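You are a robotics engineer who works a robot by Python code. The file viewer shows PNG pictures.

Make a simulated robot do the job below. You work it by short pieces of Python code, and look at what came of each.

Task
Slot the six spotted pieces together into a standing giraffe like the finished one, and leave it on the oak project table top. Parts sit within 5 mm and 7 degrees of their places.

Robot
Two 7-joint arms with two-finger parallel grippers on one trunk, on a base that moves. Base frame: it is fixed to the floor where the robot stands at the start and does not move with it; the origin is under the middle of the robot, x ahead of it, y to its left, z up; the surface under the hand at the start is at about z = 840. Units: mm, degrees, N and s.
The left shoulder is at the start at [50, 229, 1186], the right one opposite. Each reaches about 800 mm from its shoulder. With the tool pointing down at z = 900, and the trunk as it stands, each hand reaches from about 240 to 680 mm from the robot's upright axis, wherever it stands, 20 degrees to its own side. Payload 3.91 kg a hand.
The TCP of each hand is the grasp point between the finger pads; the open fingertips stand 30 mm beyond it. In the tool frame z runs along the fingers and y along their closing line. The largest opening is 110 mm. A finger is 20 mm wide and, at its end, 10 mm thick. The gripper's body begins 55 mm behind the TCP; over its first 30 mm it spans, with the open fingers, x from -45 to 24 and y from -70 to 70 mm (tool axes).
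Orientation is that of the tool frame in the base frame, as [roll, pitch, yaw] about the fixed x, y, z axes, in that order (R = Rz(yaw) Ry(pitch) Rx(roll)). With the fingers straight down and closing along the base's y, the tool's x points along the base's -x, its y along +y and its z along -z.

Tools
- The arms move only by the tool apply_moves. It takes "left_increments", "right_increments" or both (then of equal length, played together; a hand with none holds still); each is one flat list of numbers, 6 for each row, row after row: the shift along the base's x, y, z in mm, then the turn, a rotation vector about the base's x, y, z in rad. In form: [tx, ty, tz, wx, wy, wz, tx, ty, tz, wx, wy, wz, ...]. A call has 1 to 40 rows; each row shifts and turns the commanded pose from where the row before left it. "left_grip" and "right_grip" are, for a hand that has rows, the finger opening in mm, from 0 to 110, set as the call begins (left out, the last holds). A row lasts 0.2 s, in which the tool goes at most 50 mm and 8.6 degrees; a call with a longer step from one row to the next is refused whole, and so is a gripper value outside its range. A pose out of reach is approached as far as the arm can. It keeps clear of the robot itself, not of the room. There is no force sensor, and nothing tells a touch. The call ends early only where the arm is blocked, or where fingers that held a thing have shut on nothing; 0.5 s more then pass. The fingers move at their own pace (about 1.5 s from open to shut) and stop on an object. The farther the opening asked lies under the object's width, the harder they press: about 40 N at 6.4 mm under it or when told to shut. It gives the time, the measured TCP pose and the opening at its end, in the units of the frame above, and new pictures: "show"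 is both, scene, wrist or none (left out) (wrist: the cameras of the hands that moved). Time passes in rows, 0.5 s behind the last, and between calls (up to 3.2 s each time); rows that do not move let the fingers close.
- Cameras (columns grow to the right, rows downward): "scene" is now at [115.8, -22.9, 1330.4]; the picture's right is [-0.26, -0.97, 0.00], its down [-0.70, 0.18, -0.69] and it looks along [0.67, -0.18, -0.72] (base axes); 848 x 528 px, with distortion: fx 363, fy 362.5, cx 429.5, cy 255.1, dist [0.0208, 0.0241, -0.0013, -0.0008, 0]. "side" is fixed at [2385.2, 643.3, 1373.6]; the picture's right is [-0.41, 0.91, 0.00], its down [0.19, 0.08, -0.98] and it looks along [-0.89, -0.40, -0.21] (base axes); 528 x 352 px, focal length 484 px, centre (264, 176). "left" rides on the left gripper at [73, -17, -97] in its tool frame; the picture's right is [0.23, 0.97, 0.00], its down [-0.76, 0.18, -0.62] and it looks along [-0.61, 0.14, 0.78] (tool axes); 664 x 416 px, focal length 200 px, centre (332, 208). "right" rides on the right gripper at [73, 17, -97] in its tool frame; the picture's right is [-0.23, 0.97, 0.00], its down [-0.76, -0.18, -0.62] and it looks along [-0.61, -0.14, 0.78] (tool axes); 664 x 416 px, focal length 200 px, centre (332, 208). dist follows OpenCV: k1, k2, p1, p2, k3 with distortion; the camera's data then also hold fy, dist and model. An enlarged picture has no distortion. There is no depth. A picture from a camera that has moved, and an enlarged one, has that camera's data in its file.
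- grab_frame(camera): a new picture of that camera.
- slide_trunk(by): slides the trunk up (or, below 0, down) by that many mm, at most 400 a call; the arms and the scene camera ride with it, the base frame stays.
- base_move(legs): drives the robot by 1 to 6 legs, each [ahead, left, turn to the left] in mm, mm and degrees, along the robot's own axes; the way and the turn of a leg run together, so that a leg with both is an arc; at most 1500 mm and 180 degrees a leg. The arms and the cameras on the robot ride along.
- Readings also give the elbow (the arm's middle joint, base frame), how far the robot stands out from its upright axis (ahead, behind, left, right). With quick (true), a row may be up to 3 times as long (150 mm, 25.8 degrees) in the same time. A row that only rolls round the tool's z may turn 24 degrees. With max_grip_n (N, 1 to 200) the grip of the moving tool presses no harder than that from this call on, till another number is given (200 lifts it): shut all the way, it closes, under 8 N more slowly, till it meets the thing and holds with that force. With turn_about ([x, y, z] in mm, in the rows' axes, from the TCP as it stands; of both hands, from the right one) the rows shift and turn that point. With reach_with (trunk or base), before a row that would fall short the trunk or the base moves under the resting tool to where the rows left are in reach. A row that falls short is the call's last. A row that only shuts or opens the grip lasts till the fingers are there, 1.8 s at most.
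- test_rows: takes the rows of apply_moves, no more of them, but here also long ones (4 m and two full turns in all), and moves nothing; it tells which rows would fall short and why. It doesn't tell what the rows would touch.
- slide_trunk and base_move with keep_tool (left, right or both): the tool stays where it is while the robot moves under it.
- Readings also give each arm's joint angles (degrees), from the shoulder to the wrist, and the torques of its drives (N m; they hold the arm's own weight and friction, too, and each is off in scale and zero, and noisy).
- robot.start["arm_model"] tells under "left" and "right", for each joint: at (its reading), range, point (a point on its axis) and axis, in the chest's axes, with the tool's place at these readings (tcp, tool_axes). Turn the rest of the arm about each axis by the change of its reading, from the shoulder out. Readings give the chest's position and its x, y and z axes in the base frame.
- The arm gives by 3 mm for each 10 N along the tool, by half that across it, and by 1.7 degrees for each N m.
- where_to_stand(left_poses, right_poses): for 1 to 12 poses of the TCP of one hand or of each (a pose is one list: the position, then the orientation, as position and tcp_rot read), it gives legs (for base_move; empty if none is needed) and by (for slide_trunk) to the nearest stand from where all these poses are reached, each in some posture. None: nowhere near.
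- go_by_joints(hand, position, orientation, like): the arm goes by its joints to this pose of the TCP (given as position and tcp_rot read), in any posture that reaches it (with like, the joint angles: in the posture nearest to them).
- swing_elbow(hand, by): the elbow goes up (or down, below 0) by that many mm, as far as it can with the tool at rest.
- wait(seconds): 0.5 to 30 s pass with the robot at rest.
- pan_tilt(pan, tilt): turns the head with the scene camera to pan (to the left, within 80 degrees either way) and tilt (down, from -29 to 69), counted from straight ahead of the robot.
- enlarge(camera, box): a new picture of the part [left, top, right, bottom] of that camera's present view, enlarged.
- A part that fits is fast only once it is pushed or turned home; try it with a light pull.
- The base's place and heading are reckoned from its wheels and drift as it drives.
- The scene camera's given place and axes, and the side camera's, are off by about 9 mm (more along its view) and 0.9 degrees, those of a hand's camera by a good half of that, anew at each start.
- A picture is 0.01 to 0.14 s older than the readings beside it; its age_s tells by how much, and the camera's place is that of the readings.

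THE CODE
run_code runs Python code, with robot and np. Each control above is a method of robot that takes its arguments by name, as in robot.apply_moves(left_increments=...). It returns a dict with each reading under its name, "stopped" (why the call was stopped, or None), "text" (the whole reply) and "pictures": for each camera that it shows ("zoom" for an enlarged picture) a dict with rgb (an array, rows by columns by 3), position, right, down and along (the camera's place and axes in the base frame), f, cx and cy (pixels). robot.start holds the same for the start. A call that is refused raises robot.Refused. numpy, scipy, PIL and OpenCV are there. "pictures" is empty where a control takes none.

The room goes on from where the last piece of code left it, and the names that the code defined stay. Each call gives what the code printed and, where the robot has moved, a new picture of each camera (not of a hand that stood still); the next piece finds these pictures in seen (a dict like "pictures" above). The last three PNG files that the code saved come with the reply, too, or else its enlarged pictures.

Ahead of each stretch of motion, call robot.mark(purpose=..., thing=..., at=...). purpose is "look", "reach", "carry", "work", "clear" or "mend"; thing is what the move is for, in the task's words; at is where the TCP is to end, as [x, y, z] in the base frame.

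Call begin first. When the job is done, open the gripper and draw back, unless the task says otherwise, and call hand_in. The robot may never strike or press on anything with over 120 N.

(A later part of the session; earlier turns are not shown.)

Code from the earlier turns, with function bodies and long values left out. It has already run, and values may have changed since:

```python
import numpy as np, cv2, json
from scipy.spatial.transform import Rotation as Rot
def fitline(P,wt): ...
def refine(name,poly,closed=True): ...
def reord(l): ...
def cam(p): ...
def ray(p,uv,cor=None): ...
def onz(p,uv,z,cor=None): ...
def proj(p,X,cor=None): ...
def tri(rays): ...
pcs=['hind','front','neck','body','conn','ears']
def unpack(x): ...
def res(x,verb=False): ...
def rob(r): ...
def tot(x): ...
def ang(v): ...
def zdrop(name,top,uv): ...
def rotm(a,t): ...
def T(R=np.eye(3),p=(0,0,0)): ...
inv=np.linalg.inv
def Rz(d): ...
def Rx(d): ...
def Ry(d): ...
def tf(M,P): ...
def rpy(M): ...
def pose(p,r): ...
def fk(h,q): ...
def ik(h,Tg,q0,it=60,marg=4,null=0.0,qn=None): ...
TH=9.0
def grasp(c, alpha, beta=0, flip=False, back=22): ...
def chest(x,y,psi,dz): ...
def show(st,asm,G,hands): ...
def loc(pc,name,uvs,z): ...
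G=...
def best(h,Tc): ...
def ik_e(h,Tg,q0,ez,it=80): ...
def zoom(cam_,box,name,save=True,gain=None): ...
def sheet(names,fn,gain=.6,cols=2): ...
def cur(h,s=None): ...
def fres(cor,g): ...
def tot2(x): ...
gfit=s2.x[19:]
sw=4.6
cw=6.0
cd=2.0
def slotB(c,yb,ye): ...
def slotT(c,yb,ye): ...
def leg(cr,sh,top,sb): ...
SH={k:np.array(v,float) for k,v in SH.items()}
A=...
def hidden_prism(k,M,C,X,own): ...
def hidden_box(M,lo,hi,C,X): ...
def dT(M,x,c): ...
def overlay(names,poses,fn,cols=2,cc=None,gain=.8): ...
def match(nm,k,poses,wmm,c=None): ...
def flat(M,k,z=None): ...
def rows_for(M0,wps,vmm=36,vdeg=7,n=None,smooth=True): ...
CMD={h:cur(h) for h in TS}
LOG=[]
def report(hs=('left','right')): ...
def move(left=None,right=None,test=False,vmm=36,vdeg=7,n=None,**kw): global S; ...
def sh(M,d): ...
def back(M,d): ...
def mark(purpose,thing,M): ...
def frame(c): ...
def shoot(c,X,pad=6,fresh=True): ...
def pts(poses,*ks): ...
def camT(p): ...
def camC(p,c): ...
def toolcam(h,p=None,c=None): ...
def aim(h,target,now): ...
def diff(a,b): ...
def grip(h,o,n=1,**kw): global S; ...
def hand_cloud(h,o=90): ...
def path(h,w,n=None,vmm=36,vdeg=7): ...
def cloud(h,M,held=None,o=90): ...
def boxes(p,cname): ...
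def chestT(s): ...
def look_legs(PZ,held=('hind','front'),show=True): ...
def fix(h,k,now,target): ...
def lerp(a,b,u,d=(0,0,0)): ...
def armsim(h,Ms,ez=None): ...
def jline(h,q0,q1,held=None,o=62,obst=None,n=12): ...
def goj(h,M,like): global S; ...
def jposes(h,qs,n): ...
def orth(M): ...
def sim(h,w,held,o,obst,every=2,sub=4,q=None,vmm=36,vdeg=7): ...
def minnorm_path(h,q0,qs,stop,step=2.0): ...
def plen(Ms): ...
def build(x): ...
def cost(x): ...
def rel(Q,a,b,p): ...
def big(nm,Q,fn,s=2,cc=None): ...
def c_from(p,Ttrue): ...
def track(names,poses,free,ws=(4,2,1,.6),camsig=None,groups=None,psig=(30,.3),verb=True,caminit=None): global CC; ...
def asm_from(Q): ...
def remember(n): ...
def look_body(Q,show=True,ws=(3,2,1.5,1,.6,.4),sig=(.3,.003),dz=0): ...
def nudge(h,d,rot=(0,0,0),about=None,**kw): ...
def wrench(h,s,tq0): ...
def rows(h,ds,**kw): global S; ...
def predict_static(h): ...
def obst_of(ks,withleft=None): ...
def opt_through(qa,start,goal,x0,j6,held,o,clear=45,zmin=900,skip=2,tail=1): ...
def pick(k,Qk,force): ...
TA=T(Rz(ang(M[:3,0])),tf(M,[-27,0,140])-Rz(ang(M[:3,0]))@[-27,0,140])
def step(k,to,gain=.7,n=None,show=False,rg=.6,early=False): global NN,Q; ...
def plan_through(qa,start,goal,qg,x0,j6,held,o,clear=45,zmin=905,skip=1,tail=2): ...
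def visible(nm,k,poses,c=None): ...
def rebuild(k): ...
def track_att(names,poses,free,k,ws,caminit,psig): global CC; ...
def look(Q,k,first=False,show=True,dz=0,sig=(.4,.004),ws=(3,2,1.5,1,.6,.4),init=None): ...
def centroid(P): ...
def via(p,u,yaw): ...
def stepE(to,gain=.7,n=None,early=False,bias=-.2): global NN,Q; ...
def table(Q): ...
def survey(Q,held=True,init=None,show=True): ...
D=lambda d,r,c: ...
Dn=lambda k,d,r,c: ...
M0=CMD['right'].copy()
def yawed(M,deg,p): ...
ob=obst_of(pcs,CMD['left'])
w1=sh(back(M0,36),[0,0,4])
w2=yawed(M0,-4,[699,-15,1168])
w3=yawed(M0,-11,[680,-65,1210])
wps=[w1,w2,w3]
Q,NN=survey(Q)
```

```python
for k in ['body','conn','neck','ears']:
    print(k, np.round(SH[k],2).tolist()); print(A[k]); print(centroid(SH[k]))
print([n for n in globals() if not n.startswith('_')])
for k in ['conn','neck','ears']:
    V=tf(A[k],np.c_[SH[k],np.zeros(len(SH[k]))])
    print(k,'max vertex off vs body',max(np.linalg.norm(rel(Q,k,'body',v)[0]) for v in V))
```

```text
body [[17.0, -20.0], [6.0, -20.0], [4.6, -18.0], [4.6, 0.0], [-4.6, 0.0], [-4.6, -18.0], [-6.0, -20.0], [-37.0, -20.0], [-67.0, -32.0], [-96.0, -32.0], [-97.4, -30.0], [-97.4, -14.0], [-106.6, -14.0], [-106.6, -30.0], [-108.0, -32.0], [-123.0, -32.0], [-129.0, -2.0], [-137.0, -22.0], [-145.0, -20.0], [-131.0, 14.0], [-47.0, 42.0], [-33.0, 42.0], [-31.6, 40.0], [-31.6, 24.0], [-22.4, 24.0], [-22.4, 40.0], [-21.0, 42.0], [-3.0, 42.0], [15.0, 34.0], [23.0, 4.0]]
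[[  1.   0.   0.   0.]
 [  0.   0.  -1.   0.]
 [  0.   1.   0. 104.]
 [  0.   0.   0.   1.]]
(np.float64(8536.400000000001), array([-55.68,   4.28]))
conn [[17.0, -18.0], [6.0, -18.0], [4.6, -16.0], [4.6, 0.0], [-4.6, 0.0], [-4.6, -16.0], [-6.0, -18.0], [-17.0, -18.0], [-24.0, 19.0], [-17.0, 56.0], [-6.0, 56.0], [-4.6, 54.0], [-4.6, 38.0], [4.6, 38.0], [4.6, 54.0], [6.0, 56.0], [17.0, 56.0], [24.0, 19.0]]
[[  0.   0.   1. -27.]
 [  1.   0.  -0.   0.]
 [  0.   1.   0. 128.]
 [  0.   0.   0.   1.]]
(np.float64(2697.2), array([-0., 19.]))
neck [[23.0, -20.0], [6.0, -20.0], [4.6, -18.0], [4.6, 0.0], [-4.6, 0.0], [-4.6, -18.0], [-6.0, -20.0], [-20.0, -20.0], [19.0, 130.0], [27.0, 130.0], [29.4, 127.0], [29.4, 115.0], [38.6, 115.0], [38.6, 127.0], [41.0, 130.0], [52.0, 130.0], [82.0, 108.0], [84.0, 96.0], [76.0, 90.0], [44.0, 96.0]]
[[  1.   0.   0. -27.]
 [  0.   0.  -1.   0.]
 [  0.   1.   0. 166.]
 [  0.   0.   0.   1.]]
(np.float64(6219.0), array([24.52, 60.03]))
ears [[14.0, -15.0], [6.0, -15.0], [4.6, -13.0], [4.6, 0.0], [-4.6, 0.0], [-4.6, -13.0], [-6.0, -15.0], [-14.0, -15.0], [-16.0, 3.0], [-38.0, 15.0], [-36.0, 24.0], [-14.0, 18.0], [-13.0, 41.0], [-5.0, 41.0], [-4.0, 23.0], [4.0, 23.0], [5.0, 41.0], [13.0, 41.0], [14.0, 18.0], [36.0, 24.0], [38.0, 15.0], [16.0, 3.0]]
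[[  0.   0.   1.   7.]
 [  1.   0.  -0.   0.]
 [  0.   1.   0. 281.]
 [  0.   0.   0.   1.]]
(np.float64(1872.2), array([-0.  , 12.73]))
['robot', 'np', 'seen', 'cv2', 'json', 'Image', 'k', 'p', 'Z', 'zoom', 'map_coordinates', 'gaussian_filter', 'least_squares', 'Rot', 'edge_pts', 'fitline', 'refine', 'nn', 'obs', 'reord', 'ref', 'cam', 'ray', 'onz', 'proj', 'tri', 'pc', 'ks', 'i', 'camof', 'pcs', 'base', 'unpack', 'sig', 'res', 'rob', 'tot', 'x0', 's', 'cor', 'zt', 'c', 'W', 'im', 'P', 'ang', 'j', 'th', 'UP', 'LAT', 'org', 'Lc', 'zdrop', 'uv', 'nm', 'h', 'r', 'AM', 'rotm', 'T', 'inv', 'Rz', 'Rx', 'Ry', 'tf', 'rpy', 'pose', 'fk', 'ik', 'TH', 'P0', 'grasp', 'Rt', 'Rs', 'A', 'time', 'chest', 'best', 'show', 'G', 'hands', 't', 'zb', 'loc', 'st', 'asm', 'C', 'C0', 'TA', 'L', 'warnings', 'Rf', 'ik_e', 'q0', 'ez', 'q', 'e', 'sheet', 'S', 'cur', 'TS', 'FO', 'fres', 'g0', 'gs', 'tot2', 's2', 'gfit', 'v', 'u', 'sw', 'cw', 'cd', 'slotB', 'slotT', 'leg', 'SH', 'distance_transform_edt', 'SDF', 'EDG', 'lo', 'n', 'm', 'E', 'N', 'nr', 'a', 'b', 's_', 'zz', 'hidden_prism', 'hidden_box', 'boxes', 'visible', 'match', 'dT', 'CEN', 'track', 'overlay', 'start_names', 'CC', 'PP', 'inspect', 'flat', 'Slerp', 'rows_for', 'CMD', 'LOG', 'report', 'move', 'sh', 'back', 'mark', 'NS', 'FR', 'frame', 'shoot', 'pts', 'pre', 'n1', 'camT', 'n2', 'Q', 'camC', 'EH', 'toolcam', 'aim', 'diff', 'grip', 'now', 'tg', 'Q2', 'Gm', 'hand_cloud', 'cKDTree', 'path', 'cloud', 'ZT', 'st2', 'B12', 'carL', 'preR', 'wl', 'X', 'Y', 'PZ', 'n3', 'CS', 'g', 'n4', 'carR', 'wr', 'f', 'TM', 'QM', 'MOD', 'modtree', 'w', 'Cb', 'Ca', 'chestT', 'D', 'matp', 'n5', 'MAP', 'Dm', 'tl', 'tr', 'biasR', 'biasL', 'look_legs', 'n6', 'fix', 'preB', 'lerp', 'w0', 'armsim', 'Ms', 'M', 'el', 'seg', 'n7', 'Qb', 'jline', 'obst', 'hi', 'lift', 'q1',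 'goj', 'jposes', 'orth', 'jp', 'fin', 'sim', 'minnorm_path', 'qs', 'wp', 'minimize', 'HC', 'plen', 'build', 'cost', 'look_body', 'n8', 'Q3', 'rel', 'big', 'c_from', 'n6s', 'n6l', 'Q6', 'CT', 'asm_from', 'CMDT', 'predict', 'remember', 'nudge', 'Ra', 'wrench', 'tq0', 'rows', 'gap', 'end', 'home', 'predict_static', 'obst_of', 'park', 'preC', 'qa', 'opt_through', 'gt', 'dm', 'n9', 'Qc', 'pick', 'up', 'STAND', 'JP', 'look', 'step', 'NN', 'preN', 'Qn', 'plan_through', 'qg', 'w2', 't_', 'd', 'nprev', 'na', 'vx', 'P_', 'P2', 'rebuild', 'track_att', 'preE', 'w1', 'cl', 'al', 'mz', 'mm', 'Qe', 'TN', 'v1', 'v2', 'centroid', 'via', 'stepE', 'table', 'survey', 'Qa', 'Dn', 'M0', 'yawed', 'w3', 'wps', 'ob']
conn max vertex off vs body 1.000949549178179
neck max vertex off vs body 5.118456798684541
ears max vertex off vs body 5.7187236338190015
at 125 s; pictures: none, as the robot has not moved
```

```python
print('TH',TH,'sw',sw,'cw',cw,'cd',cd)
print(gfit)
for z in (128,144,146,166): print('conn at z',z,rel(Q,'conn','body',[-27,0,z])[0])
for z in (146,148,166): print('neck at z',z,rel(Q,'neck','body',[-27,0,z])[0])
print({k:np.round(v,2).tolist() for k,v in G.items()})
for l in LOG[-22:]:
    print(l['clock'],'L',tf(inv(TA),l['left_position']).round(1),l['left_opening'],'R',tf(inv(TA),l['right_position']).round(1),l['right_opening'])
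r_=robot.enlarge(camera='scene',box=[370,165,460,235])
```

```text
TH 9.0 sw 4.6 cw 6.0 cd 2.0
[  9.92  55.86  30.01  22.75 -64.42  25.28  45.98]
conn at z 128 [-0.19 -0.14  0.08]
conn at z 144 [ 0.14 -0.16  0.07]
conn at z 146 [ 0.19 -0.17  0.07]
conn at z 166 [ 0.6  -0.2   0.07]
neck at z 146 [ 0.14 -0.18  0.51]
neck at z 148 [ 0.2  -0.18  0.51]
neck at z 166 [ 0.78 -0.19  0.5 ]
{'front': [[0.0, 1.0, 0.0, 0.0], [0.97, 0.0, -0.26, 80.95], [-0.26, 0.0, -0.97, 22.22], [0.0, 0.0, 0.0, 1.0]], 'hind': [[0.0, 1.0, 0.0, 0.0], [0.97, 0.0, -0.26, 70.95], [-0.26, 0.0, -0.97, 22.22], [0.0, 0.0, 0.0, 1.0]], 'body': [[0.94, 0.34, 0.0, -62.7], [0.34, -0.94, 0.0, 3.3], [0.0, 0.0, -1.0, 22.0], [0.0, 0.0, 0.0, 1.0]], 'conn': [[0.0, 1.0, 0.0, 0.0], [0.97, 0.0, -0.26, 25.08], [-0.26, 0.0, -0.97, 22.7], [0.0, 0.0, 0.0, 1.0]], 'neck': [[0.21, 0.98, -0.06, 8.06], [0.94, -0.22, -0.25, 9.44], [-0.26, 0.0, -0.97, 22.7], [0.0, 0.0, 0.0, 1.0]], 'ears': [[0.0, 1.0, 0.0, 0.0], [1.0, 0.0, 0.0, 16.0], [0.0, 0.0, -1.0, 22.0], [0.0, 0.0, 0.0, 1.0]]}
83.3 L [-202.7    1.   237.2] 88.1 R [ 344.  -224.4   43.7] 66.0
84.7 L [-202.8    1.   237.2] 88.1 R [ 343.9 -224.4   43.7] 39.5
89.9 L [-202.8    1.   237.3] 88.1 R [ 87.9 -64.6 227.9] 39.5
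92.3 L [-202.7    1.   237.2] 88.1 R [-17.8 -23.9 224.9] 39.5
93.5 L [-202.8    1.   237.2] 88.1 R [-19.3 -25.1 211.3] 39.5
94.9 L [-202.7    1.   237.2] 88.1 R [-20.3 -25.3 197.7] 39.5
96.4 L [-202.7    1.   237.2] 88.1 R [-20.7 -25.9 181.7] 39.5
97.7 L [-202.8    0.7  237.5] 88.1 R [-20.9 -26.2 173.2] 39.5
98.4 L [-202.8    1.   237.2] 88.1 R [-20.2 -26.2 173.6] 54.6
102.5 L [-202.8    1.   237.3] 88.1 R [147.5 -27.5 186. ] 54.6
106.0 L [-202.6    1.   237.2] 88.1 R [234.7 -28.6  85.2] 97.7
107.3 L [-202.8    1.   237.3] 88.1 R [228.4 -31.   40.8] 97.7
108.7 L [-202.8    1.   237.3] 88.1 R [228.5 -31.1  40.7] 75.0
113.4 L [-202.8    1.   237.2] 88.1 R [ 36.2  -1.6 340.1] 75.0
114.5 L [-202.7    0.9  237.3] 88.1 R [ 31.9  -1.  329.8] 75.0
115.9 L [-202.7    1.   237.3] 88.1 R [ 33.5  -0.7 315.3] 75.0
117.4 L [-202.8    1.   237.2] 88.1 R [ 31.9  -0.8 303.9] 75.0
118.9 L [-202.8    0.7  237.3] 88.1 R [ 32.7  -2.9 296.6] 75.0
120.7 L [-202.7    1.   237.3] 88.1 R [ 28.2  -1.8 300. ] 75.0
122.2 L [-202.7    1.   237.2] 88.1 R [ 30.7   0.9 301. ] 75.0
123.0 L [-202.8    1.   237.2] 88.1 R [ 30.8   0.9 300.9] 100.0
124.8 L [-202.7    1.   237.2] 88.1 R [141.1 -54.3 366.5] 100.0
at 125 s; pictures: 998_zoom.png
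```

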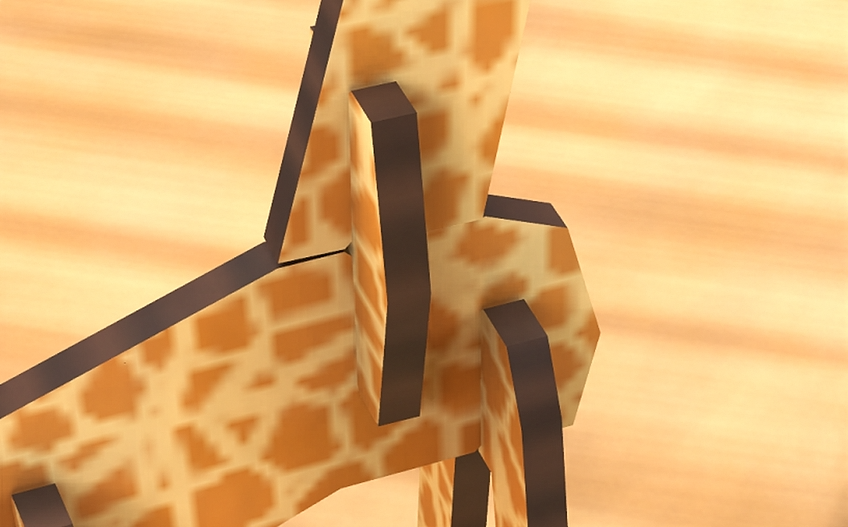

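Request:
hand_in()

```text
Handed in.
```

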